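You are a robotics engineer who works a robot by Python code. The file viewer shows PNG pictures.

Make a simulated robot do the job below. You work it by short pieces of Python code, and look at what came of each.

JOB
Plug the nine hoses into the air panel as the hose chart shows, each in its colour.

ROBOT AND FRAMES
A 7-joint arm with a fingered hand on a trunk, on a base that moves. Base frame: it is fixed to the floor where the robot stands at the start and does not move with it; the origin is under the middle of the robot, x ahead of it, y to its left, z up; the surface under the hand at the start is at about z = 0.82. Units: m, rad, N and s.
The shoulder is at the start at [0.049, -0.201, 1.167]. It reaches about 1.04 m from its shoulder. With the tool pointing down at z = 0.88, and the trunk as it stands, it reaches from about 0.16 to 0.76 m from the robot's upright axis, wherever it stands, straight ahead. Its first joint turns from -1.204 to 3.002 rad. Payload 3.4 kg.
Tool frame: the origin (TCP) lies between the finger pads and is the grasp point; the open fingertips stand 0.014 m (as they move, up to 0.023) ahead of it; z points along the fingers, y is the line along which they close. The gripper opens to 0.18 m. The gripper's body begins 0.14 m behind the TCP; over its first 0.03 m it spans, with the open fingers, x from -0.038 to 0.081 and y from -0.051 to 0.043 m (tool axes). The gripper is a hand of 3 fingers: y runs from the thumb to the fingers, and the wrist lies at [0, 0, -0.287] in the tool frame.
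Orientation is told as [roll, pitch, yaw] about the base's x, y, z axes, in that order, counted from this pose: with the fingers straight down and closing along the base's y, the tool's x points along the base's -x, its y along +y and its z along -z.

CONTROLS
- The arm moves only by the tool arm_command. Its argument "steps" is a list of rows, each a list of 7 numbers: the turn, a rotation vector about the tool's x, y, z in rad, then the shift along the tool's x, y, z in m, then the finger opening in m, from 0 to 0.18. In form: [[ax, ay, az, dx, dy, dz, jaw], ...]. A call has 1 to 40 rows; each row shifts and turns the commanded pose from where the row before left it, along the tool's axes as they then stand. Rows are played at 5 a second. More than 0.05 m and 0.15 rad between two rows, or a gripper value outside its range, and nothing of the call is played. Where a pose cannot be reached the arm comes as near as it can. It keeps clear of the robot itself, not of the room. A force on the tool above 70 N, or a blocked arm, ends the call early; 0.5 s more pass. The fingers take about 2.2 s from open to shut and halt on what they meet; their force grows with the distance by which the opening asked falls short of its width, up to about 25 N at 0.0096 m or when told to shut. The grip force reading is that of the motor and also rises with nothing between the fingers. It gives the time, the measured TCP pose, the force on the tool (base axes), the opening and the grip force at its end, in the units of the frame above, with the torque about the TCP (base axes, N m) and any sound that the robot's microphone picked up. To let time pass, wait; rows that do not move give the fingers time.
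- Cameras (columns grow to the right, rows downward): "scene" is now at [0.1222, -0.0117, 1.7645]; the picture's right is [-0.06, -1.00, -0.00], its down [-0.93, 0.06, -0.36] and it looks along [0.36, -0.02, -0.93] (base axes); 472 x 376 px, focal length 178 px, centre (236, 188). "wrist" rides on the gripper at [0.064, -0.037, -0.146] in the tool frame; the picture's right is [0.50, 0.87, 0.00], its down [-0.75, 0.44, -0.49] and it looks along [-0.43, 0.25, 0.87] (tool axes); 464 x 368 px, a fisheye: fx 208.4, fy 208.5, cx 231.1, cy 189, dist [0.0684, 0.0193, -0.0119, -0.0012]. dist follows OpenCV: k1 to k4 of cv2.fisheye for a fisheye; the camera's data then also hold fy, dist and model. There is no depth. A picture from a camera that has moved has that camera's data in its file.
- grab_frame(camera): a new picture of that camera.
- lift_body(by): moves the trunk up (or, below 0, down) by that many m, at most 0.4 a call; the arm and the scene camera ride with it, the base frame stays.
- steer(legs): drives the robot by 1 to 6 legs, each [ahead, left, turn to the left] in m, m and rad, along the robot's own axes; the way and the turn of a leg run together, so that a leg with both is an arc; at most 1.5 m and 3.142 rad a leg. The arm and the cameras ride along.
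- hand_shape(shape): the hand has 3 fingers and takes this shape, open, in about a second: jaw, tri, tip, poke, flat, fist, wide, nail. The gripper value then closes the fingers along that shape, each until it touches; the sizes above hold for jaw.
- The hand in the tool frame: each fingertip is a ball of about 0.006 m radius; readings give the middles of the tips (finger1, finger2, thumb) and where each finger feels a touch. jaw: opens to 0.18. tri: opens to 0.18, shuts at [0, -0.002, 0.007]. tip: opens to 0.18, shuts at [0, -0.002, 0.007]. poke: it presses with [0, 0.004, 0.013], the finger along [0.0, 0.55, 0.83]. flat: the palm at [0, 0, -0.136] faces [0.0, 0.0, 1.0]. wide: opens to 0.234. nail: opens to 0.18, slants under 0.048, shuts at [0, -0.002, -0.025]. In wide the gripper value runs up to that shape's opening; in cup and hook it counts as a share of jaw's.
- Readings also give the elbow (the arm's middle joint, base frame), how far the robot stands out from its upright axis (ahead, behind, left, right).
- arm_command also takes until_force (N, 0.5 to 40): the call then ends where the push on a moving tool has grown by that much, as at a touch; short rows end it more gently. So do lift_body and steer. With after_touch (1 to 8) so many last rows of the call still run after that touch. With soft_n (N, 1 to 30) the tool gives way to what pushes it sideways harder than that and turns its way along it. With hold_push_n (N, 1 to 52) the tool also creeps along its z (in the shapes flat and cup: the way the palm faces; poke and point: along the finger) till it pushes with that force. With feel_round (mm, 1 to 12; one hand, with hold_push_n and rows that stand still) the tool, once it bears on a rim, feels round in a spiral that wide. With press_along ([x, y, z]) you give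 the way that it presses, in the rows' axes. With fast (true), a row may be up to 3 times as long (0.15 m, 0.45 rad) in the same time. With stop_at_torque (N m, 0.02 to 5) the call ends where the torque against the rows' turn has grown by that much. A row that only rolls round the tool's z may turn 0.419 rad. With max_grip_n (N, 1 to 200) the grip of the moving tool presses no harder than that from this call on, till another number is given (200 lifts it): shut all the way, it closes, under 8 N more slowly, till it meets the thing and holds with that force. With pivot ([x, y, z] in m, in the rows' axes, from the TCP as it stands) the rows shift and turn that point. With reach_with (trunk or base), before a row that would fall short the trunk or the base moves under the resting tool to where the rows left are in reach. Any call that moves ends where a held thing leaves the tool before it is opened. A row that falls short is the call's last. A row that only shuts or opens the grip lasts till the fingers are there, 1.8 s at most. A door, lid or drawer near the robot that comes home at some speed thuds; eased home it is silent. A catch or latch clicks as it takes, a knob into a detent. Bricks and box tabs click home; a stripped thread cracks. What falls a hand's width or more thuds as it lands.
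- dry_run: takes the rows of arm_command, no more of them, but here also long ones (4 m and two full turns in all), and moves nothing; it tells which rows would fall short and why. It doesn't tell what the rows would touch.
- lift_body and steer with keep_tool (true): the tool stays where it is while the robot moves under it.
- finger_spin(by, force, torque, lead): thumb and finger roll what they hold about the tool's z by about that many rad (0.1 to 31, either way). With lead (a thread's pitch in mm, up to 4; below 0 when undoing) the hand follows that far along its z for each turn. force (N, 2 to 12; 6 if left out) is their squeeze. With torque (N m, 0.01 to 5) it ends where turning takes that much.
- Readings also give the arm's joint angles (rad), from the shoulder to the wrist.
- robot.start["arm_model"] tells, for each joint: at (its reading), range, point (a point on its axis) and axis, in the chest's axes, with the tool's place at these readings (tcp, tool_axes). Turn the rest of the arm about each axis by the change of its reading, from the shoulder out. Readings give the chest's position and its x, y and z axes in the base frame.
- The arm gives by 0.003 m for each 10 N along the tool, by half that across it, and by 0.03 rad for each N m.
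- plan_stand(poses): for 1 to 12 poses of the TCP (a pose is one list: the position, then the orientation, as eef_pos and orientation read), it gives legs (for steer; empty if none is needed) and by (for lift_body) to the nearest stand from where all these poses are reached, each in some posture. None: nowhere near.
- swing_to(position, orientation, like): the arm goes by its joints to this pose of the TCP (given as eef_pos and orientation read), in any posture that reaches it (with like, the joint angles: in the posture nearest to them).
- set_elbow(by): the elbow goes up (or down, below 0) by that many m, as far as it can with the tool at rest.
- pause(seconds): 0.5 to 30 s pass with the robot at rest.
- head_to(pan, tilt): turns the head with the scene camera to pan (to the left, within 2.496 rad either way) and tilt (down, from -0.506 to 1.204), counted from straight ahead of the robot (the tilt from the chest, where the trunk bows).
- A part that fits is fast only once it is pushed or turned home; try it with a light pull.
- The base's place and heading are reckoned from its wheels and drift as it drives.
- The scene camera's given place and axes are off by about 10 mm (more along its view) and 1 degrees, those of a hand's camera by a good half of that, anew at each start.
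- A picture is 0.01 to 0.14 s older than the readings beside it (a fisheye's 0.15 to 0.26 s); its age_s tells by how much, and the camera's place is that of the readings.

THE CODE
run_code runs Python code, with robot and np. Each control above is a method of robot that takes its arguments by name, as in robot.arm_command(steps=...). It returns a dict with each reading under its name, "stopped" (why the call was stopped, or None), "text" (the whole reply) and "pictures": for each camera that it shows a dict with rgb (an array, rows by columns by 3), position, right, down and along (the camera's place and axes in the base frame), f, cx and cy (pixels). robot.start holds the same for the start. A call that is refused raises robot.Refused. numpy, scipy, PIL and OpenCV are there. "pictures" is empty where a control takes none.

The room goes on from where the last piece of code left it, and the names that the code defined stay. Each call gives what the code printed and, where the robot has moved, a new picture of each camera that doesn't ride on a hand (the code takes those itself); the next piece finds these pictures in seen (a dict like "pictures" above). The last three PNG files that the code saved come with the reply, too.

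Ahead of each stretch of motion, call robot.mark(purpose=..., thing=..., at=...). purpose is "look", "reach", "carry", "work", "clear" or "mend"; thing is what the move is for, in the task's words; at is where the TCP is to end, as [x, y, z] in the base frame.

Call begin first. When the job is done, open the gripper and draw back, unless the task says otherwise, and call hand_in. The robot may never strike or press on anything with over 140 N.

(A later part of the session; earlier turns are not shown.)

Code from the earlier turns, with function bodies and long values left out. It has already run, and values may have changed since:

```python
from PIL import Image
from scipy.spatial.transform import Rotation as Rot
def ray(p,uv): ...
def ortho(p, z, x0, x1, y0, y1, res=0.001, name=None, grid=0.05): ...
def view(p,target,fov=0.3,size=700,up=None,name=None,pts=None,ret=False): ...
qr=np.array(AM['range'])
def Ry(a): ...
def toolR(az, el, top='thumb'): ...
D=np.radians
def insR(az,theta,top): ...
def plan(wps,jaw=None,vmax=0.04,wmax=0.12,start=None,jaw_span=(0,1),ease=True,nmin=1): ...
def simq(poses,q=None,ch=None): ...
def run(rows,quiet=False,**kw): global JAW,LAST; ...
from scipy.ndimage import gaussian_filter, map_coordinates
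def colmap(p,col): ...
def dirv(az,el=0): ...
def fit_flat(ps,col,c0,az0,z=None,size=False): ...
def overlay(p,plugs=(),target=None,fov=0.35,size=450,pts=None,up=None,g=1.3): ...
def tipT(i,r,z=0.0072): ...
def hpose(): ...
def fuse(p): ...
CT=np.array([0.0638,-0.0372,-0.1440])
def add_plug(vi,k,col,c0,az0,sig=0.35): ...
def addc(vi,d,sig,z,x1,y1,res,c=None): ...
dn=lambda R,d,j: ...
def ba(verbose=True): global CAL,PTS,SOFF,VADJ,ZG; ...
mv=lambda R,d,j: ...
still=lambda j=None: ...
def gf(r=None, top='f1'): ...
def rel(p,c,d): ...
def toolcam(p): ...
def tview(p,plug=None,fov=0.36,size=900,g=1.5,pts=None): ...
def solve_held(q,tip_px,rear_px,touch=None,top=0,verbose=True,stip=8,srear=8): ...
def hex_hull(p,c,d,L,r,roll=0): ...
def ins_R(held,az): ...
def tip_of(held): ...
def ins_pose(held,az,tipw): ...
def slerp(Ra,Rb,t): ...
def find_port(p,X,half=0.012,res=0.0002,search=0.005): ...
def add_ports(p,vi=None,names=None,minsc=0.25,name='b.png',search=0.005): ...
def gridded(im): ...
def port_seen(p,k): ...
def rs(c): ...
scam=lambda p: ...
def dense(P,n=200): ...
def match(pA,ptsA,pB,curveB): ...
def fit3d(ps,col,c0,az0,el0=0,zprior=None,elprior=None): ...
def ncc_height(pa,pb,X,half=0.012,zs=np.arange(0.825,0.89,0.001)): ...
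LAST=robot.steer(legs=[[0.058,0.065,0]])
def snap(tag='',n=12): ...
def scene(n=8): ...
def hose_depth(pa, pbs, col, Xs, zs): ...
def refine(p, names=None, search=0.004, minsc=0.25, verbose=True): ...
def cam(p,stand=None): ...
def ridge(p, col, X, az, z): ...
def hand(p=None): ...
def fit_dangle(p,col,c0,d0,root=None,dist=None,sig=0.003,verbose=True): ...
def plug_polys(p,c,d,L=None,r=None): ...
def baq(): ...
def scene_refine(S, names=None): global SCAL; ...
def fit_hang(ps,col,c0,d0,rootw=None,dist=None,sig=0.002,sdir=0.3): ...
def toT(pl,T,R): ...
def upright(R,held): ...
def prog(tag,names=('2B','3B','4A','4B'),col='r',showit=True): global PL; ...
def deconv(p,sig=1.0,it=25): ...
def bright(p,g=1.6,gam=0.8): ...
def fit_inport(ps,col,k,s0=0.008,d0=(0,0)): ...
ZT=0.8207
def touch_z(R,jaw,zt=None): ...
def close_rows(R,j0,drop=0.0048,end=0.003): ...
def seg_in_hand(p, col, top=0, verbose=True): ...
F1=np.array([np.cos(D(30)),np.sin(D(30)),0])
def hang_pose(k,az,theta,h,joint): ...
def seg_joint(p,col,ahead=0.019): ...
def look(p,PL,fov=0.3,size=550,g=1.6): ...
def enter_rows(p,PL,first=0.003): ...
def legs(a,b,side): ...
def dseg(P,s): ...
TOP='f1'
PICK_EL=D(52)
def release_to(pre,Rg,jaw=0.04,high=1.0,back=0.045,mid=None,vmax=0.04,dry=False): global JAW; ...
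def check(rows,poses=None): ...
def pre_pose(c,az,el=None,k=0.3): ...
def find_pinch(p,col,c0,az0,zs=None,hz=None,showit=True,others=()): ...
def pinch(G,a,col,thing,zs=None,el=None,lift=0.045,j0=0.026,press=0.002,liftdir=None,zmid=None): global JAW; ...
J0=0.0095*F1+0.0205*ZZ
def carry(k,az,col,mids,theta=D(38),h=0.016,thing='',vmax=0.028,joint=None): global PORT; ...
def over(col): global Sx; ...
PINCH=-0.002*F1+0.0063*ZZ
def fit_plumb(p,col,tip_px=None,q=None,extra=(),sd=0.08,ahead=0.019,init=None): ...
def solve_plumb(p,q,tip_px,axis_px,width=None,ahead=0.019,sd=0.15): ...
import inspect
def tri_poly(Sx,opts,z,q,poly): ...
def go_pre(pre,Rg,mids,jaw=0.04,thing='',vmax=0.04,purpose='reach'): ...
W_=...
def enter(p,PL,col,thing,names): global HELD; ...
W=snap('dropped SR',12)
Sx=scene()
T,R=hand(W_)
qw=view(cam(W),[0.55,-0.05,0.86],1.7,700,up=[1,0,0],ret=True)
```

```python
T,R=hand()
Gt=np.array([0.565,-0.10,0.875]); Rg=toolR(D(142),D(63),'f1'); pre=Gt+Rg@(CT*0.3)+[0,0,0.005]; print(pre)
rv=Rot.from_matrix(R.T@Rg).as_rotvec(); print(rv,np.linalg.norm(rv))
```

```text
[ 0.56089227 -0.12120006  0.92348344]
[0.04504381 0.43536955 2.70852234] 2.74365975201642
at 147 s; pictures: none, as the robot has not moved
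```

```python
Wd_=W
W=go_pre(pre,Rg,[(0.535,-0.06,0.965,0.35),(0.55,-0.10,0.965,0.75)],jaw=0.036,thing='yellow hose, to free its plug',purpose='mend')
refine(W); Sx=scene()
Image.fromarray(np.hstack([tview(W,None,fov=1.3,size=650,g=1.3)['rgb'],view(bright(cam(W),1.5),[0.47,-0.01,0.84],0.7,650,up=[1,0,0])])).save('s.png')
```

```text
23 every row is in reach | model: end [ 1.83  1.18 -1.85  0.84 -1.29  1.97  1.38] err 0.0000
None [0.5592, -0.1229, 0.9231] None
ports ['1A', '1B', 'PR', 'LR', 'CR', 'PF', 'SF', 'LF', 'CF'] adj [ 0.9  1.6  1.8 -1.  -4.   7.1] rms px 0.2
at 152 s; pictures: scene, s.png
```

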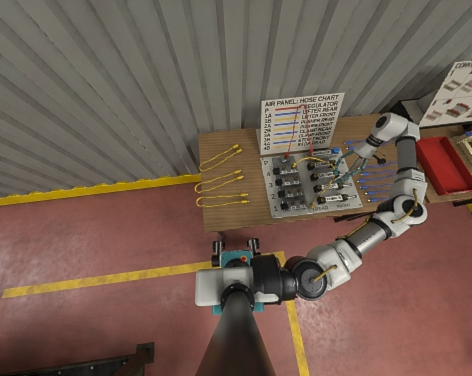

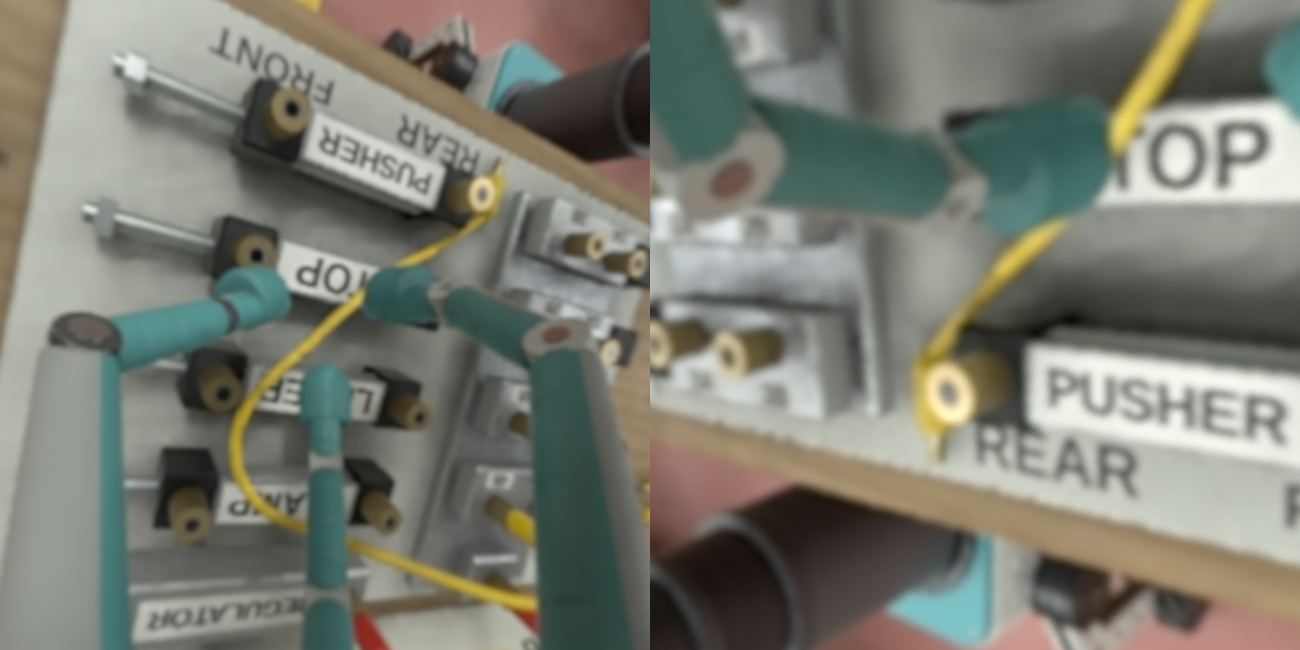

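```python
def ridge_px(q,col,uv,dirn,half=14):
    m=gaussian_filter(colmap(q,col)[0],1.0); n=np.array([-dirn[1],dirn[0]],float); n/=np.linalg.norm(n)
    ts=np.linspace(-half,half,57); P=np.array(uv,float)+ts[:,None]*n
    v=map_coordinates(m,[P[:,1],P[:,0]],order=1); w=np.clip(v-0.5*v.max(),0,None); return (P*w[:,None]).sum(0)/(w.sum()+1e-9)
qa_=tview(W,None,fov=1.3,size=650,g=1.3)
T,R=hand(W)
Xs=[]
poly=[(440,243),(410,258),(355,300),(325,325),(300,348),(275,370),(250,400),(237,440),(245,485)]
for i,uv in enumerate(poly):
    dn=np.array(poly[min(i+1,len(poly)-1)])-np.array(poly[max(i-1,0)])
    u=ridge_px(qa_,'y',uv,dn); d=R@ray(qa_,u); C=np.array(cam(W)['position']); Xs.append(C+d*(0.87-C[2])/d[2])
Xh=hose_depth(cam(W),[cam(Wd_)],'y',Xs,np.linspace(0.835,0.93,191))
print(); Xh2=hose_depth(cam(W),[cam(Sx)],'y',Xs,np.linspace(0.835,0.93,191))
```

```text
[ 0.4892 -0.0294  0.8555] 0.69
[ 0.5076 -0.0537  0.8658] 0.67
[ 0.5411 -0.0841  0.8713] 0.62
[ 0.5591 -0.0982  0.8742] 0.66
[ 0.5747 -0.1086  0.8784] 0.83
[ 0.5887 -0.1181  0.8785] 0.88
[ 0.6057 -0.1274  0.8791] 0.85
[ 0.6275 -0.1281  0.8784] 0.92
[ 0.6453 -0.12    0.889 ] 0.98

[ 0.4857 -0.019   0.8418] 0.0
[0. 0. 0.] 0.0
[ 0.5401 -0.0645  0.8359] 0.0
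[ 0.5573 -0.1135  0.9054] 0.0
[ 0.5725 -0.1157  0.8942] 0.22
[ 0.5865 -0.1225  0.8893] 0.03
[0. 0. 0.] 0.0
[ 0.6298 -0.1261  0.8727] 0.0
[ 0.6478 -0.118   0.8841] 0.33
at 152 s; pictures: none, as the robot has not moved
```

```python
T,R=hand(W); a=D(144); Rg=toolR(a,D(63),'f1'); j0=0.024
P=np.array([0.571,-0.1062,0]); P[2]=0.879-(Rg@tipT(1,j0/2+0.0063,0.007))[2]
robot.mark(purpose='mend',thing='yellow hose, to free its plug',at=[float(v) for v in P])
r1,_=plan([(P+[0,0,0.018],Rg),(P-[0,0,0.002],Rg)],jaw=j0,start=(T,R),vmax=0.012,wmax=0.1,jaw_span=(0,0.8)); JAW=j0
run(r1+[still(j0)]+close_rows(Rg,j0),quiet=True); print(LAST['stopped'],'w',LAST['gripper_width'],'grip',LAST['grasp_force'],'F',LAST['contact_force'],LAST['fingertips'])
T,R=hand()
wps=[(np.array([0.562,-0.102,0.925]),toolR(D(146),D(57),'f1')),(np.array([0.55,-0.103,0.94]),toolR(D(157),D(55),'f1')),(np.array([0.55,-0.11,0.925]),toolR(D(168),D(57),'f1'))]
rows,poses=plan(wps,start=(T,R),vmax=0.018,wmax=0.08)
if LAST['gripper_width']>0.005 and check(rows,poses):
    robot.mark(purpose='mend',thing='yellow hose, to free its plug',at=[0.55,-0.11,0.925])
    run(rows+[still()]*2,quiet=True); print(LAST['stopped'],'w',LAST['gripper_width'],'grip',LAST['grasp_force'],'F',LAST['contact_force'])
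W=snap('swing',8); Sx=scene()
Image.fromarray(np.hstack([tview(W,None,fov=1.5,size=650,g=1.3)['rgb'],view(bright(cam(Sx),1.2),[0.52,-0.06,0.88],0.45,650,up=[1,0,0])])).save('s.png')
```

```text
None w 0.0116 grip 25.1 F [0.7, -0.3, -0.1] [[0.0053, 0.0029, 0.0045], [-0.005, 0.0039, 0.0047], [0.0002, -0.0073, 0.0048]]
9 every row is in reach | model: end [ 1.92  1.06 -2.09  0.85 -1.31  2.01  0.99] err 0.0219
None w 0.0115 grip 24.8 F [0.1, 0.4, 1.2]
at 158 s; pictures: scene, s.png
```

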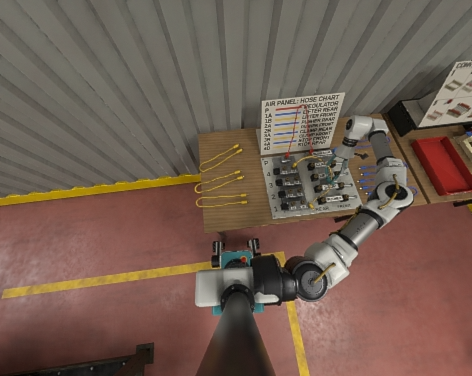

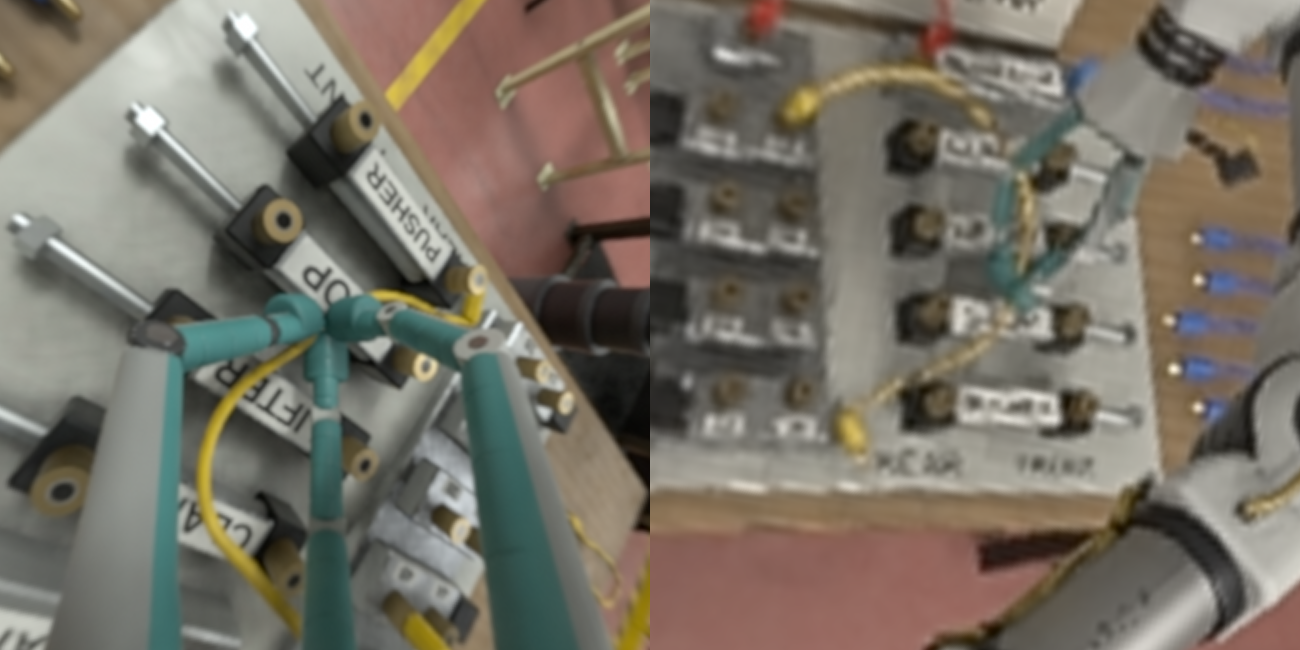

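```python
T,R=hand()
wps=[(np.array([0.525,-0.07,1.0]),toolR(D(155),D(55),'f1')),(np.array([0.51,-0.02,1.065]),toolR(D(140),D(52),'f1')),(np.array([0.53,0.11,1.07]),toolR(D(112),D(52),'f1')),(np.array([0.565,0.225,1.04]),toolR(D(92),D(52),'f1'))]
rows,poses=plan(wps,start=(T,R),vmax=0.03,wmax=0.1)
if check(rows,poses):
    robot.mark(purpose='mend',thing='yellow hose, to free its plug',at=[0.565,0.225,1.04])
    run(rows+[still()]*4,quiet=True); print(LAST['stopped'],'w',LAST['gripper_width'],'grip',LAST['grasp_force'],'F',LAST['contact_force'])
W=snap('swing2',8); Sx=scene()
Image.fromarray(np.hstack([tview(W,None,fov=1.5,size=650,g=1.3)['rgb'],view(bright(cam(Sx),1.2),[0.56,0.2,0.9],0.6,650,up=[1,0,0])])).save('s.png')
```

```text
19 would fall short: row 6, 7, 8 (row 6: joint 3, 6 at its end (1 is at the shoulder); short by 0.015 m and 0.035 rad; another posture of the arm reaches the last pose; with reach_with the robot looks for a place from which the rows are in reach) | model: end [ 2.    1.31 -1.81  1.78 -0.86  1.37  3.  ] err 0.0478
at 158 s; pictures: scene, s.png
```

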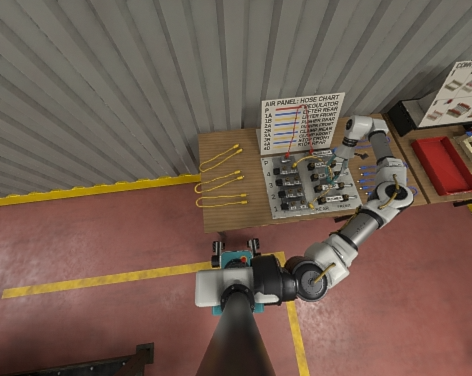

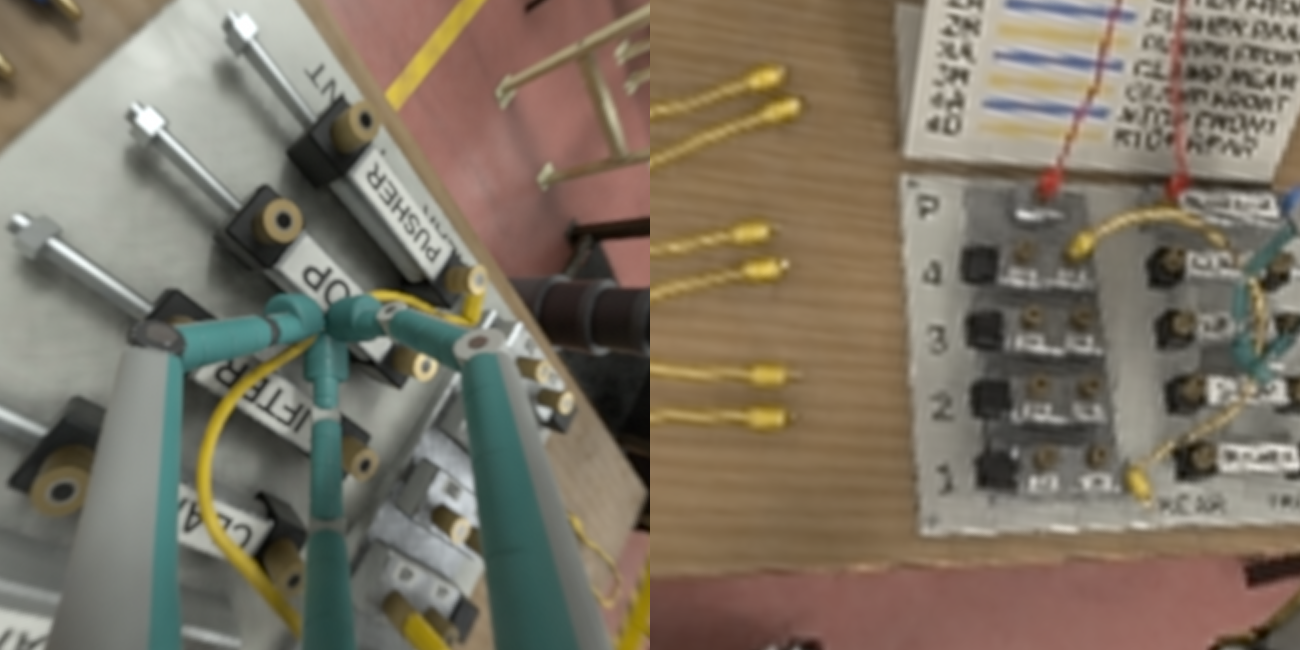

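```python
print(qr, LAST['joint angles'])
T,R=hand()
wps=[(np.array([0.53,-0.07,0.99]),toolR(D(148),D(60),'f1')),(np.array([0.52,-0.01,1.05]),toolR(D(130),D(58),'f1')),(np.array([0.54,0.11,1.06]),toolR(D(112),D(54),'f1')),(np.array([0.575,0.225,1.04]),toolR(D(103),D(52),'f1'))]
rows,poses=plan(wps,start=(T,R),vmax=0.03,wmax=0.1); check(rows,poses)
q1=simq(poses)[-1][0]
for azp in (100,110):
  for azi in (-45,-75,-20):
    pk=(np.array([0.575,0.265,0.84]),toolR(D(azp),D(52),'f1'))
    _,p2=plan([pk],start=poses[-1]); qs=simq(p2,q=q1)
    pe,Re=hang_pose('SR',D(azi),D(38),0.016,J0)
    _,p3=plan([(np.array([0.57,0.24,0.96]),slerp(pk[1],Re,0.15)),(np.array([0.535,0.14,1.0]),slerp(pk[1],Re,0.5)),(np.array([0.525,0.03,0.99]),slerp(pk[1],Re,0.85)),(pe,Re)],start=pk)
    q3=simq(p3,q=qs[-1][0]); print(azp,azi,qs[-1][0].round(2),round(max(e for _,e in qs),4),q3[-1][0].round(2),round(max(e for _,e in q3),4))
```

```text
[[-1.15192  2.96706]
 [-0.40143  2.56563]
 [-2.56563  2.56563]
 [ 0.03491  2.51327]
 [-2.86234  2.86234]
 [-2.00713  2.00713]
 [-3.00197  3.00197]] [1.806, 1.051, -1.981, 0.887, -1.344, 1.974, 1.033]
18 every row is in reach | model: end [ 1.97  1.21 -1.8   1.65 -0.81  1.48  2.81] err 0.0276
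100 -45 [ 1.58  1.18 -1.83  1.71 -0.95  1.08  2.71] 0.0 [ 1.85  1.64 -1.55  2.36 -2.1   1.66  2.47] 0.0
100 -75 [ 1.58  1.18 -1.83  1.71 -0.95  1.08  2.71] 0.0 [ 1.93  1.34 -1.7   2.18 -2.04  1.98  3.  ] 0.033
100 -20 [ 1.58  1.18 -1.83  1.71 -0.95  1.08  2.71] 0.0 [ 1.74  1.91 -1.46  2.33 -1.94  1.25  1.87] 0.0
110 -45 [ 1.57  1.1  -1.81  1.62 -0.93  1.21  2.56] 0.0 [ 1.87  1.64 -1.56  2.36 -2.1   1.66  2.47] 0.0
110 -75 [ 1.57  1.1  -1.81  1.62 -0.93  1.21  2.56] 0.0 [ 1.92  1.34 -1.68  2.18 -2.05  1.98  3.  ] 0.018
110 -20 [ 1.57  1.1  -1.81  1.62 -0.93  1.21  2.56] 0.0 [ 1.75  1.91 -1.47  2.33 -1.94  1.25  1.87] 0.0
at 158 s; pictures: scene
```

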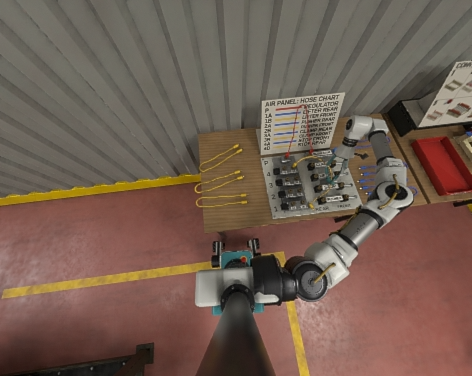

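```python
robot.mark(purpose='mend',thing='yellow hose, to free its plug',at=[0.575,0.225,1.04])
run(rows+[still()]*4,quiet=True); print(LAST['stopped'],'w',LAST['gripper_width'],'grip',LAST['grasp_force'],'F',LAST['contact_force'],LAST['joint angles'])
W=snap('swing2',8); Sx=scene()
Image.fromarray(np.hstack([tview(W,None,fov=1.5,size=650,g=1.3)['rgb'],view(bright(cam(Sx),1.2),[0.56,0.2,0.9],0.6,650,up=[1,0,0])])).save('s.png')
```

```text
None w 0.0109 grip 24.9 F [-0.5, -0.1, 0.1] [2.276, 1.182, -2.18, 1.698, -0.71, 1.388, 2.745]
at 163 s; pictures: scene, s.png
```

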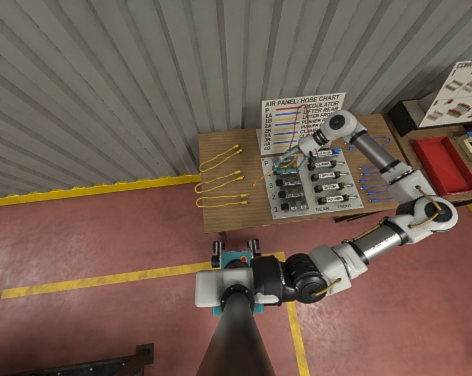

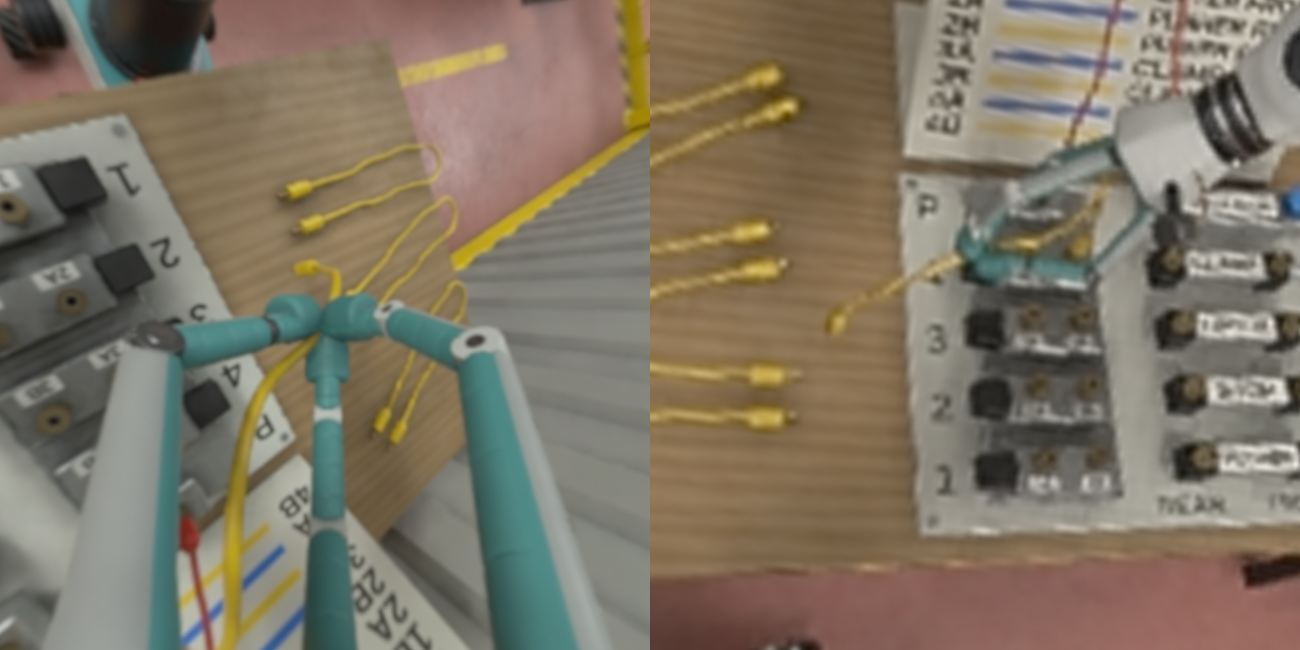

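```python
def tri2(C1,d1,C2,d2):
    A=np.c_[d1,-d2]; t=np.linalg.lstsq(A,C2-C1,rcond=None)[0]; P1=C1+t[0]*d1; P2=C2+t[1]*d2; return P1,P2
T,R=hand(W); qa_=tview(W,None,fov=1.5,size=650); qs_=view(cam(Sx),[0.56,0.2,0.9],0.6,650,up=[1,0,0],ret=True)
for uw,us in [((307,268),(185,323)),((320,264),(189,313))]:
    print(tri2(np.array(cam(W)['position']),R@ray(qa_,uw),np.array(qs_['position']),ray(qs_,us)))
print(T)
```

```text
(array([0.56153109, 0.32399869, 0.87286941]), array([0.55933196, 0.32320797, 0.87212528]))
(array([0.55944174, 0.32398891, 0.89906629]), array([0.55874143, 0.32374981, 0.8988205 ]))
[0.57344995 0.22701346 1.03835298]
at 163 s; pictures: none, as the robot has not moved
```

```python
Rk=toolR(D(103),D(52),'f1')
wps=[(np.array([0.566,0.221,1.003]),Rk),(np.array([0.572,0.178,0.962]),Rk),(np.array([0.58,0.143,0.924]),Rk)]
rows,poses=plan(wps,start=(T,R),vmax=0.02,wmax=0.1)
if check(rows,poses):
    robot.mark(purpose='mend',thing='yellow hose, to free its plug',at=[0.58,0.143,0.924])
    run(rows+[still()]*2,quiet=True); print(LAST['stopped'],'w',LAST['gripper_width'],'grip',LAST['grasp_force'],'F',LAST['contact_force'],LAST['joint angles'])
W=snap('laid',8); Sx=scene()
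Image.fromarray(np.hstack([tview(W,None,fov=1.5,size=650,g=1.3)['rgb'],view(bright(cam(Sx),1.2),[0.56,0.2,0.9],0.6,650,up=[1,0,0])])).save('s.png')
```

```text
10 every row is in reach | model: end [ 1.72  1.3  -1.77  1.53 -0.88  1.45  2.52] err 0.0000
None w 0.0114 grip 25.1 F [-0.3, -0.4, -0.7] [2.084, 1.286, -2.204, 1.571, -0.785, 1.375, 2.475]
at 165 s; pictures: scene, s.png
```

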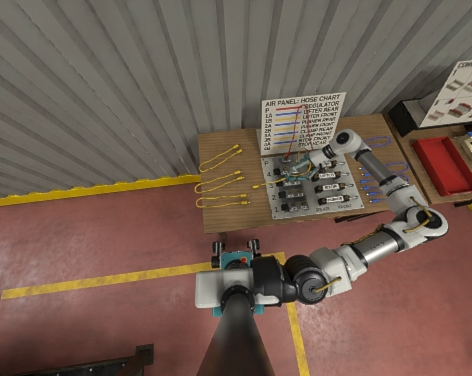

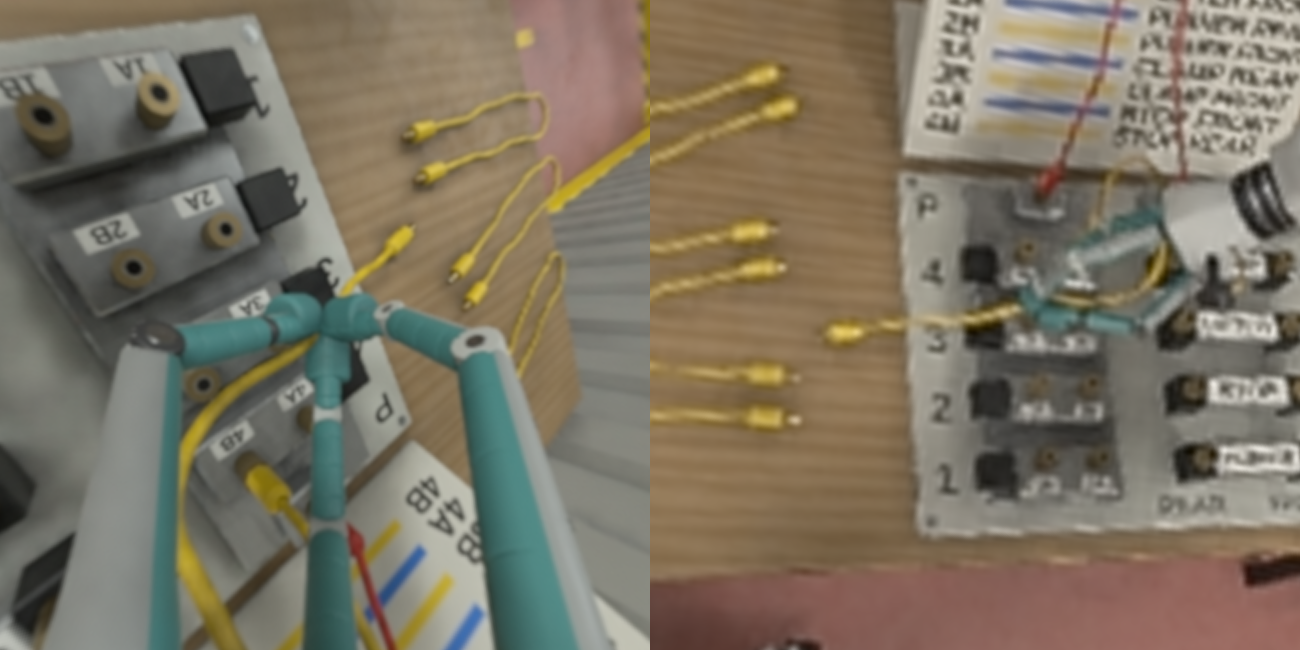

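```python
T,R=hand(W)
x,cost=fit_flat([cam(W)],'y',np.array([0.567,0.30,0.8277]),D(98)); print(x,np.degrees(x[2]),cost)
robot.mark(purpose='mend',thing='yellow hose, to free its plug',at=[float(v) for v in T+[0,0,0.012]])
run([mv(R,[0,0,0.002],0.02),mv(R,[0,0,0.004],0.032),mv(R,[0,0,0.006],0.04)],quiet=True)
pre,Rg=pre_pose(np.array([x[0],x[1]-0.012,0.8277]),D(100),k=0.32); print(pre)
W=go_pre(pre,Rg,[(0.57,0.20,0.945,0.4)],thing='yellow hose, other plug',vmax=0.03); Sx=scene()
Image.fromarray(np.hstack([tview(W,None,fov=1.1,size=600,g=1.3)['rgb'],view(bright(cam(Sx),1.2),[0.6,0.15,0.87],0.6,600,up=[1,0,0])])).save('s.png')
G,a=find_pinch(W,'y',np.array([x[0],x[1],0.8277]),x[2])
```

```text
[0.57174789 0.29958863 1.91449686] 109.69259007415808 5.397967518568039
[0.55694762 0.25337147 0.88323249]
8 every row is in reach | model: end [ 1.69  1.25 -1.83  1.79 -0.94  1.16  2.76] err 0.0000
None [0.5549, 0.2552, 0.8934] None
hose hidden at 0
hose hidden at 1
hose hidden at 2
hose hidden at 3
plug [0.5803 0.3543 0.8277] az 104 hose az 104 pinch [0.5875 0.3246 0.8277] cost 0.0
at 168 s; pictures: scene, s.png, a.png
```

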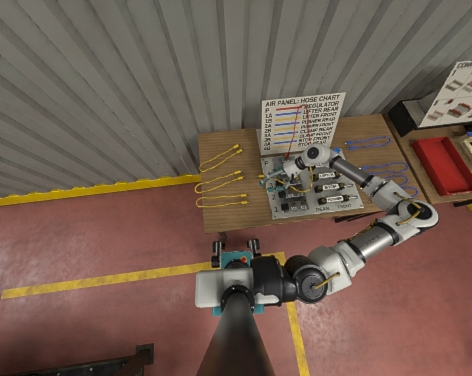

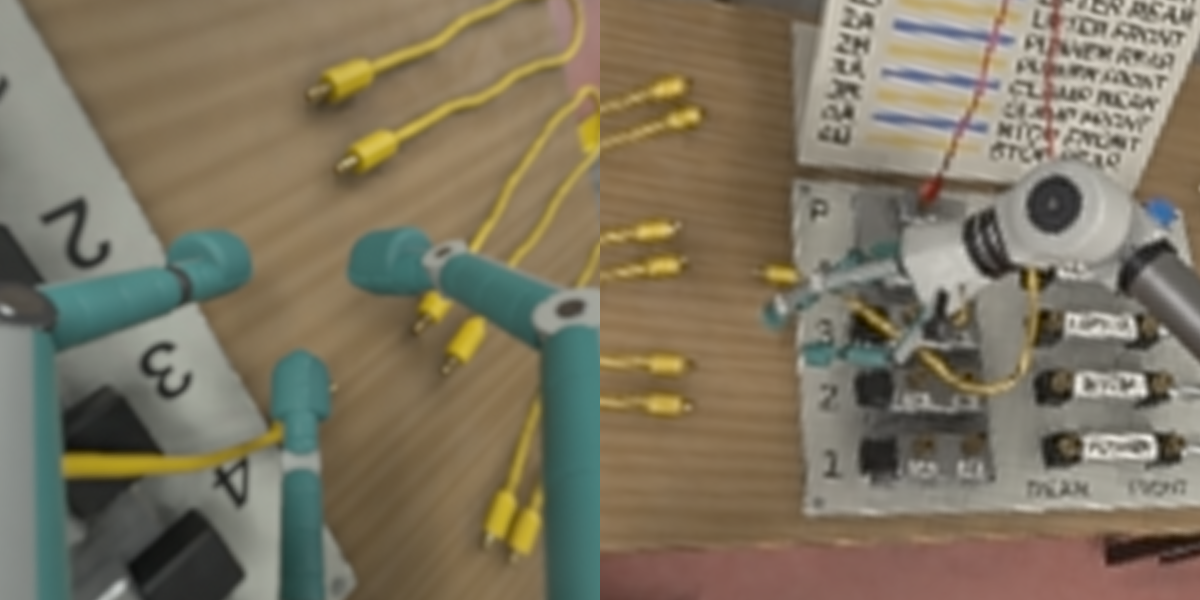

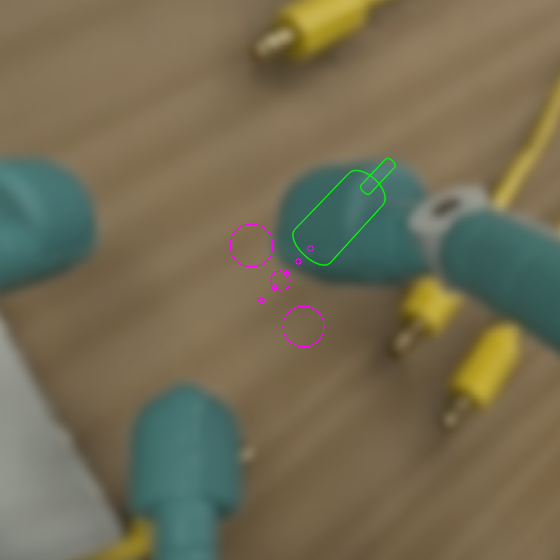

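```python
T,R=hand(W); qa_=tview(W,None,fov=1.1,size=600,g=1.3); C=np.array(cam(W)['position'])
for uv,z in [((333,386),0.828),((283,430),0.831),((260,443),0.834),((220,458),0.840),((170,465),0.85),((100,466),0.865)]:
    d=R@ray(qa_,uv); print((C+d*(z-C[2])/d[2]).round(4))
print(LAST['joint angles'],LAST["joints allow a turn about the tool's z of"])
x,cost=fit_flat([cam(Sx)],'y',np.array([0.625,0.268,0.8277]),D(85)); print(x,np.degrees(x[2]),cost)
for azd in (70,75,80,85):
    rows,poses=plan([(np.array([0.612,0.245,0.842]),toolR(D(azd),D(52),'f1'))],start=(T,R)); print(azd,end=' '); check(rows,poses)
```

```text
[0.6275 0.2918 0.828 ]
[0.6284 0.254  0.831 ]
[0.6245 0.2394 0.834 ]
[0.6144 0.2181 0.84  ]
[0.5974 0.1975 0.85  ]
[0.5743 0.1765 0.865 ]
[1.977, 1.229, -2.159, 1.827, -0.85, 1.087, 2.724] [0.349, -5.76]
[0.63087626 0.27046156 1.00395555] 57.52241601411072 0.679976452589035
70 7 every row is in reach | model: end [ 2.1   1.24 -2.46  1.88 -0.91  0.63  3.  ] err 0.0321
75 6 every row is in reach | model: end [ 1.82  1.27 -2.1   1.82 -0.98  0.78  3.  ] err 0.0159
80 5 every row is in reach | model: end [ 1.7   1.25 -1.96  1.77 -0.97  0.87  2.97] err 0.0000
85 5 every row is in reach | model: end [ 1.68  1.22 -1.94  1.72 -0.93  0.93  2.87] err 0.0000
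at 168 s; pictures: scene
```

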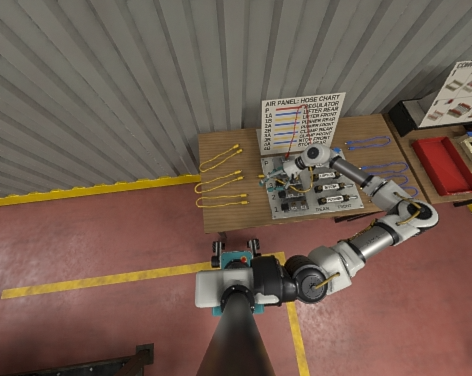

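```python
Rg=toolR(D(76),D(55),'f1'); pre=np.array([0.6235,0.236,0.838])+Rg@(CT*0.2); print(pre)
T,R=hand(W); rows,poses=plan([((T+pre)/2+[0,0,0.008],slerp(R,Rg,0.6)),(pre,Rg)],jaw=0.036,start=(T,R),vmax=0.02,wmax=0.1)
if check(rows):
    robot.mark(purpose='reach',thing='yellow hose, other plug',at=[float(v) for v in pre]); run(rows+[still(0.036)]*3,quiet=True); print(LAST['stopped'],LAST['eef_pos'],LAST['joint angles'])
W=snap('pre',12); refine(W)
Image.fromarray(tview(W,None,fov=1.3,size=600,g=1.3)['rgb']).save('s.png')
G,a=find_pinch(W,'y',np.array([0.628,0.266,0.8277]),D(90),hz=0.834)
```

```text
[0.60851406 0.22890032 0.86579617]
7 every row is in reach
None [0.6064, 0.2299, 0.8702] [2.005, 1.23, -2.318, 1.822, -0.962, 0.784, 3.053]
ports ['2A', '2B', '4A'] adj [-0.1  0.1 -0.6  0.3  0.1  0.3] rms px 0.14
plug [0.6301 0.2663 0.8277] az 92 hose az 68 pinch [0.6248 0.237  0.834 ] cost 8.1
at 171 s; pictures: scene, s.png, a.png
```

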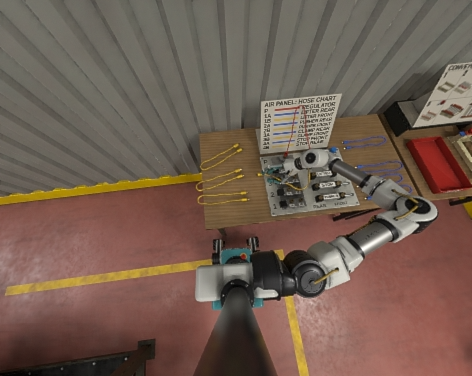

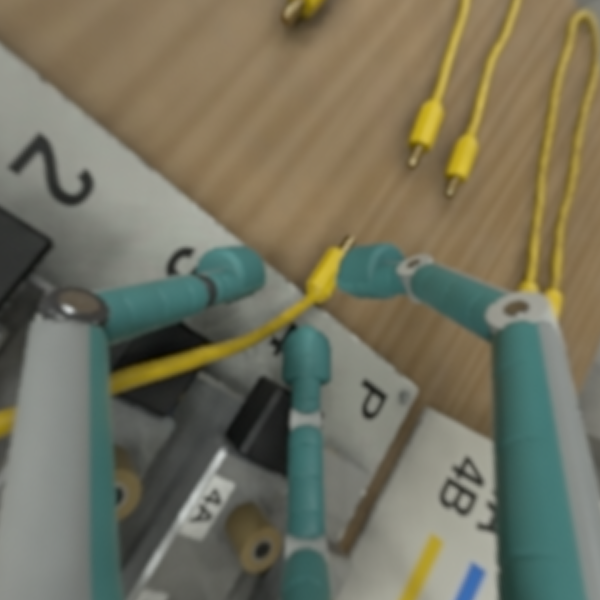

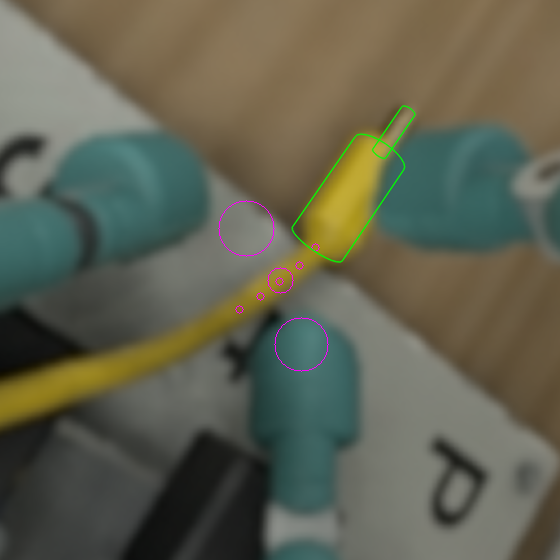

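```python
qa_=tview(W,None,fov=1.3,size=600)
def fpt(q,uv,i):
    o=np.array(q['position']); d=ray(q,uv); a=D([30,150,270][i]); n=np.array([-np.sin(a),np.cos(a),0]); X=o-d*(o@n)/(d@n); return np.round([X@[np.cos(a),np.sin(a),0],X[2]],4)
for uv in [(365,272),(410,274),(505,325),(560,500)]: print(fpt(qa_,uv,0))
for uv in [(240,275),(205,290),(85,322),(60,500)]: print(fpt(qa_,uv,2))
print({k:PTS[k].round(4) for k in ('s2','s3','s4')})
o=ortho(bright(cam(W),1.8),0.858,0.55,0.72,0.10,0.28,0.0003,'o.png',0.02)
```

```text
[0.0326 0.0065]
[ 0.0479 -0.0148]
[ 0.0601 -0.0656]
[ 0.0467 -0.1114]
[0.0303 0.0052]
[ 0.0406 -0.0225]
[ 0.063  -0.0675]
[ 0.0458 -0.1109]
{'s2': array([0.5028, 0.212 , 0.827 ]), 's3': array([0.571 , 0.2169, 0.827 ]), 's4': array([0.6392, 0.2212, 0.827 ])}
at 171 s; pictures: o.png
```

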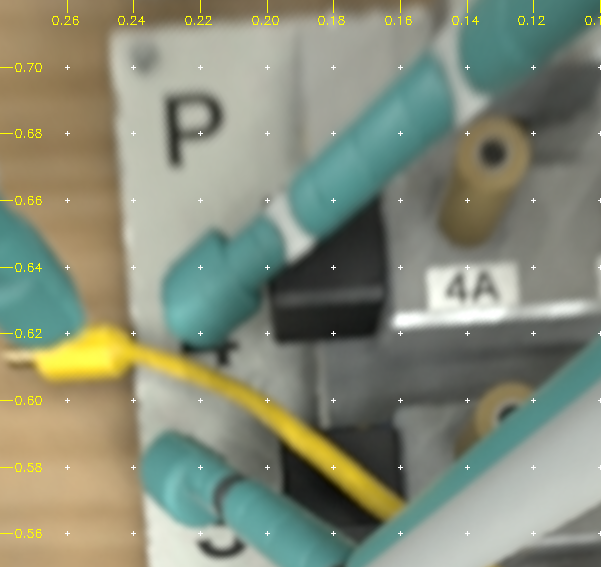

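```python
def pickR(a,el,tilt=0): return Rot.from_rotvec(dirv(a)*tilt).as_matrix()@toolR(a,el,TOP)
def pinch(G,a,col,thing,zs=None,el=None,lift=0.045,j0=0.026,press=0.002,liftdir=None,zmid=None,tilt=0,purpose='reach'):
    global JAW
    T,R=hand(); el=el or PICK_EL; Rg=pickR(a,el,tilt); P=np.array(G,float); zs=ZT if zs is None else zs
    l=np.cross([0,0,1.],dirv(a)); P=P-l*(Rg[:,2]@l)*0.006
    low=min((Rg@tipT(i,j0/2+0.0063,0.007))[2] for i in (1,2))
    P[2]=(zs+0.0073 if zmid is None else zmid)-low
    r1,_=plan([(P+[0,0,0.018],Rg),(P+[0,0,0.003],Rg)],jaw=j0,start=(T,R),vmax=0.014,wmax=0.1,jaw_span=(0,0.8))
    r1+=[mv(Rg,[0,0,-0.003],j0),mv(Rg,[0,0,-press],j0),still(j0)]
    if not check(r1): return False
    JAW=j0; robot.mark(purpose=purpose,thing=thing,at=[float(v) for v in P])
    run(r1+close_rows(Rg,j0),quiet=True); print(LAST['stopped'],'w',LAST['gripper_width'],'grip',LAST['grasp_force'],'F',LAST['contact_force'])
    if LAST['stopped']: return False
    v=np.array(liftdir if liftdir is not None else [0,0,1.])*lift
    robot.mark(purpose='carry',thing=thing,at=[float(x) for x in P+v])
    run([mv(Rg,v*w,JAW) for w in (0.15,0.33,0.34,0.18)]+[still(),still()],quiet=True); print(LAST['stopped'],'w',LAST['gripper_width'],'grip',LAST['grasp_force'],LAST['fingertips'],LAST['joint angles'])
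    W=snap('lifted')
    Image.fromarray(tview(W,fov=0.9,size=500,g=1.3)['rgb']).save('a.png'); return True
pinch(G,D(77),'y','yellow hose, other plug',zs=0.827,el=D(57),tilt=D(-9),j0=0.024,press=0.0025)
```

```text
8 every row is in reach
None w 0.0003 grip 22.4 F [0.4, 4.7, 14.3]
None w 0.0003 grip 18.1 [[0.0007, -0.0122, 0.0038], [0.0149, 0.0027, 0.0021], [0.0001, 0.0058, 0.0037]] [2.211, 1.175, -2.538, 1.887, -0.99, 0.625, 3.049]
at 178 s; pictures: scene, a.png
```

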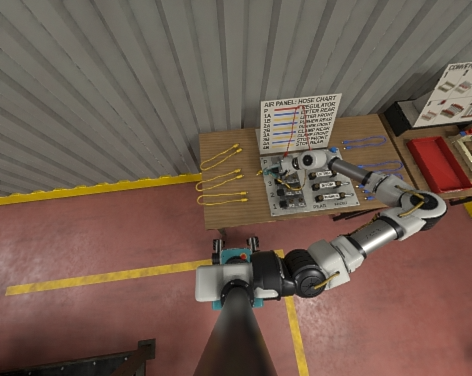

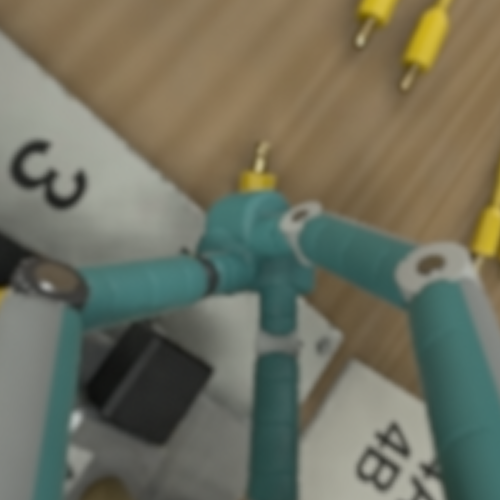

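```python
print(LAST['text'])
Wp_=W; W=snap('lifted',12); Sx=scene(); refine(W)
x,cost=fit_flat([cam(W)],'y',np.array([0.630,0.266,0.8277]),D(92)); print(x,np.degrees(x[2]),cost)
Image.fromarray(np.hstack([tview(W,None,fov=1.5,size=650,g=1.3)['rgb'],overlay(cam(W),[(np.array([0.6301,0.2663,0.8277]),dirv(D(92)))],target=[0.628,0.25,0.83],fov=0.6,size=650)])).save('s.png')
Image.fromarray(view(bright(cam(Sx),1.2),[0.6,0.2,0.87],0.4,600,up=[1,0,0])).save('a.png')
```

```text
clock: 177.2
eef_pos: [0.6251, 0.2358, 0.8806]
orientation: [0.45, 0.411, -1.138]
contact_force: [0.8, 0.3, -0.2]
mean force: [-0.03, 0.03, 0.01]
wrist_torque: [-0.01, 0.0, 0.01]
gripper_width: 0.0003
grasp_force: 18.1
shape: jaw
fingertips: [[0.0007, -0.0122, 0.0038], [0.0149, 0.0027, 0.0021], [0.0001, 0.0058, 0.0037]]
joint angles: [2.211, 1.175, -2.538, 1.887, -0.99, 0.625, 3.049]
elbow: [0.2895, -0.1117, 1.2576]
joints allow a turn about the tool's z of: [0.0, -6.109]
trunk travel left (down, up): [-0.295, 0.247]
robot x, y, heading: [0.0933, 0.4391, -0.001]
stands out: [0.564, 0.289, 0.27, 0.638]
chest position: [0.1209, 0.4326, 1.1888]
chest axes: [[0.9969, -0.0013, -0.079], [0.0017, 1.0, 0.0055], [0.079, -0.0056, 0.9969]]
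head pan, tilt: [-0.065, 1.201]
ports ['2A', '3A', '3B', '4A'] adj [ 0.2 -0.5 -0.6  0.   0.4  1.5] rms px 0.58
[0.64458249 0.2674425  2.20850849] 126.53821544677076 0.8220902502536773
at 182 s; pictures: s.png, a.png
```

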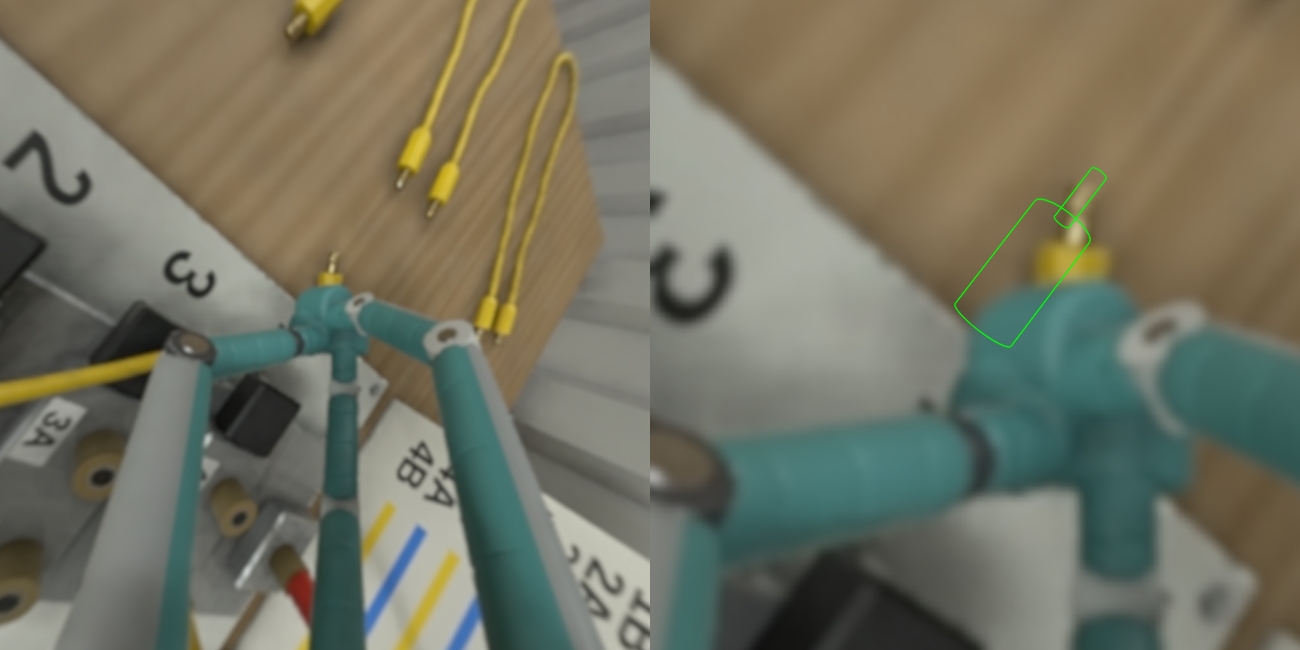

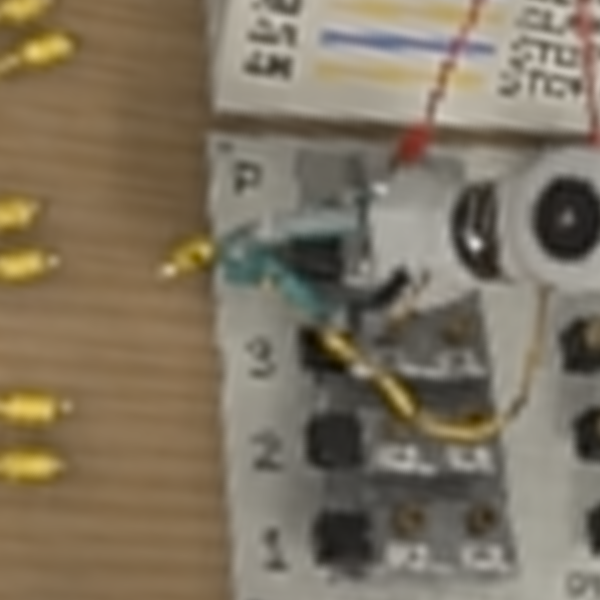

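```python
T,R=hand(W); robot.mark(purpose='mend',thing='yellow hose, other plug',at=[float(v) for v in T])
run([still(0.02),still(0.036),still(0.036),still(0.036)],quiet=True); print(LAST['stopped'],LAST['gripper_width'],LAST['fingertips'])
W=snap('pre',12); refine(W)
Image.fromarray(tview(W,None,fov=1.3,size=600,g=1.3)['rgb']).save('s.png')
G,a=find_pinch(W,'y',np.array([0.6446,0.267,0.8277]),D(126),hz=0.834)
o=ortho(bright(cam(W),1.6),0.834,0.55,0.72,0.15,0.32,0.0003,'o.png',0.02)
```

```text
None 0.0352 [[0.0211, 0.012, 0.0078], [-0.021, 0.012, 0.0072], [-0.0005, -0.0234, 0.0074]]
ports ['2A', '3B', '4A'] adj [ 0.4 -0.7 -0.5  0.1  0.6  1.6] rms px 0.56
hose hidden at 0
hose hidden at 1
hose hidden at 2
hose hidden at 3
plug [0.6445 0.2673 0.8277] az 121 hose az 121 pinch [0.6603 0.2412 0.8277] cost 21.8
at 184 s; pictures: scene, s.png, a.png, o.png
```

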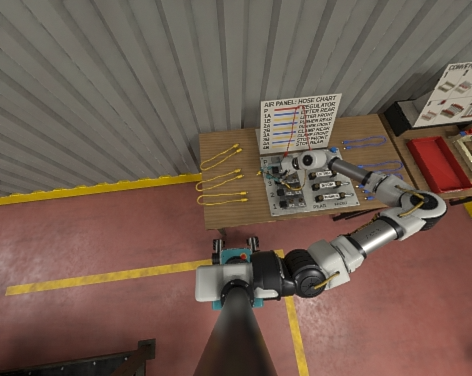

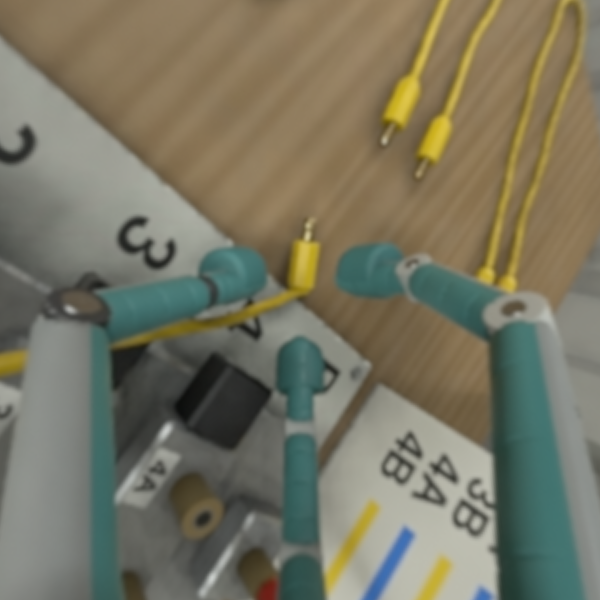

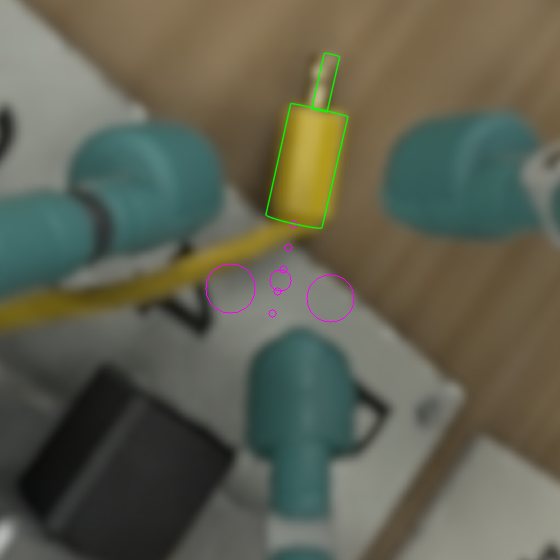

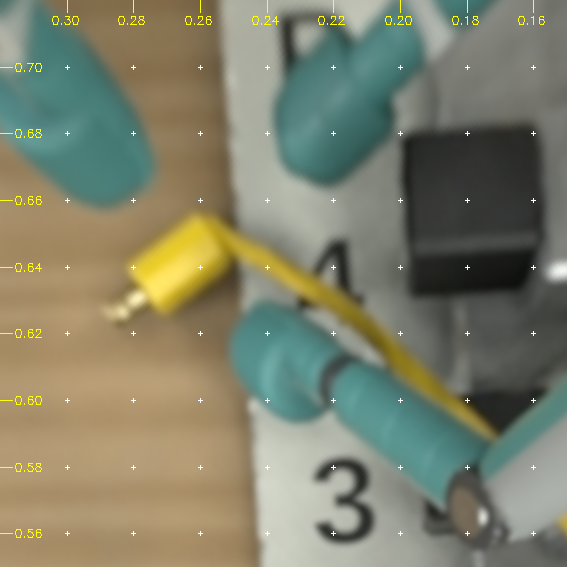

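```python
T,R=hand(W); Rg=toolR(D(90),D(53),'f1'); j0=0.024
P=np.array([0.6425,0.241,touch_z(Rg,j0,0.827)+0.0005])
r1,_=plan([(P+[0,0,0.016],Rg),(P,Rg)],jaw=j0,start=(T,R),vmax=0.012,wmax=0.1,jaw_span=(0,0.7))
r2=[mv(Rg,[0,0.002,-0.0008],0.019),mv(Rg,[0,0.003,-0.0007],0.015),mv(Rg,[0,0.005,0],0.015)]+[mv(Rg,[-0.001,0.007,-0.0006],0.015)]*3+[mv(Rg,[-0.001,0.005,0],0.015),still(0.015)]
r3=[mv(Rg,[0,-0.005,0.004],0.024),mv(Rg,[-0.002,-0.005,0.008],0.032),still(0.032),still(0.032),still(0.032)]
if check(r1+r2+r3):
    robot.mark(purpose='mend',thing='yellow hose, other plug',at=[float(v) for v in P+[-0.004,0.036,0]])
    run(r1+r2,quiet=True); print(LAST['stopped'],LAST['contact_force'],LAST['eef_pos']); run(r3,quiet=True)
W=snap('pre',12); refine(W)
Image.fromarray(tview(W,None,fov=1.0,size=600,g=1.3)['rgb']).save('s.png')
o=ortho(bright(cam(W),1.4),0.828,0.57,0.72,0.2,0.36,0.0003,'o.png',0.02)
```

```text
20 every row is in reach
None [-0.2, 0.3, 0.5] [0.638, 0.278, 0.8424]
ports ['3A'] adj [-1.  -0.5  0.2 -0.3  0.4 -0.3] rms px 0.04
at 189 s; pictures: scene, s.png, o.png
```

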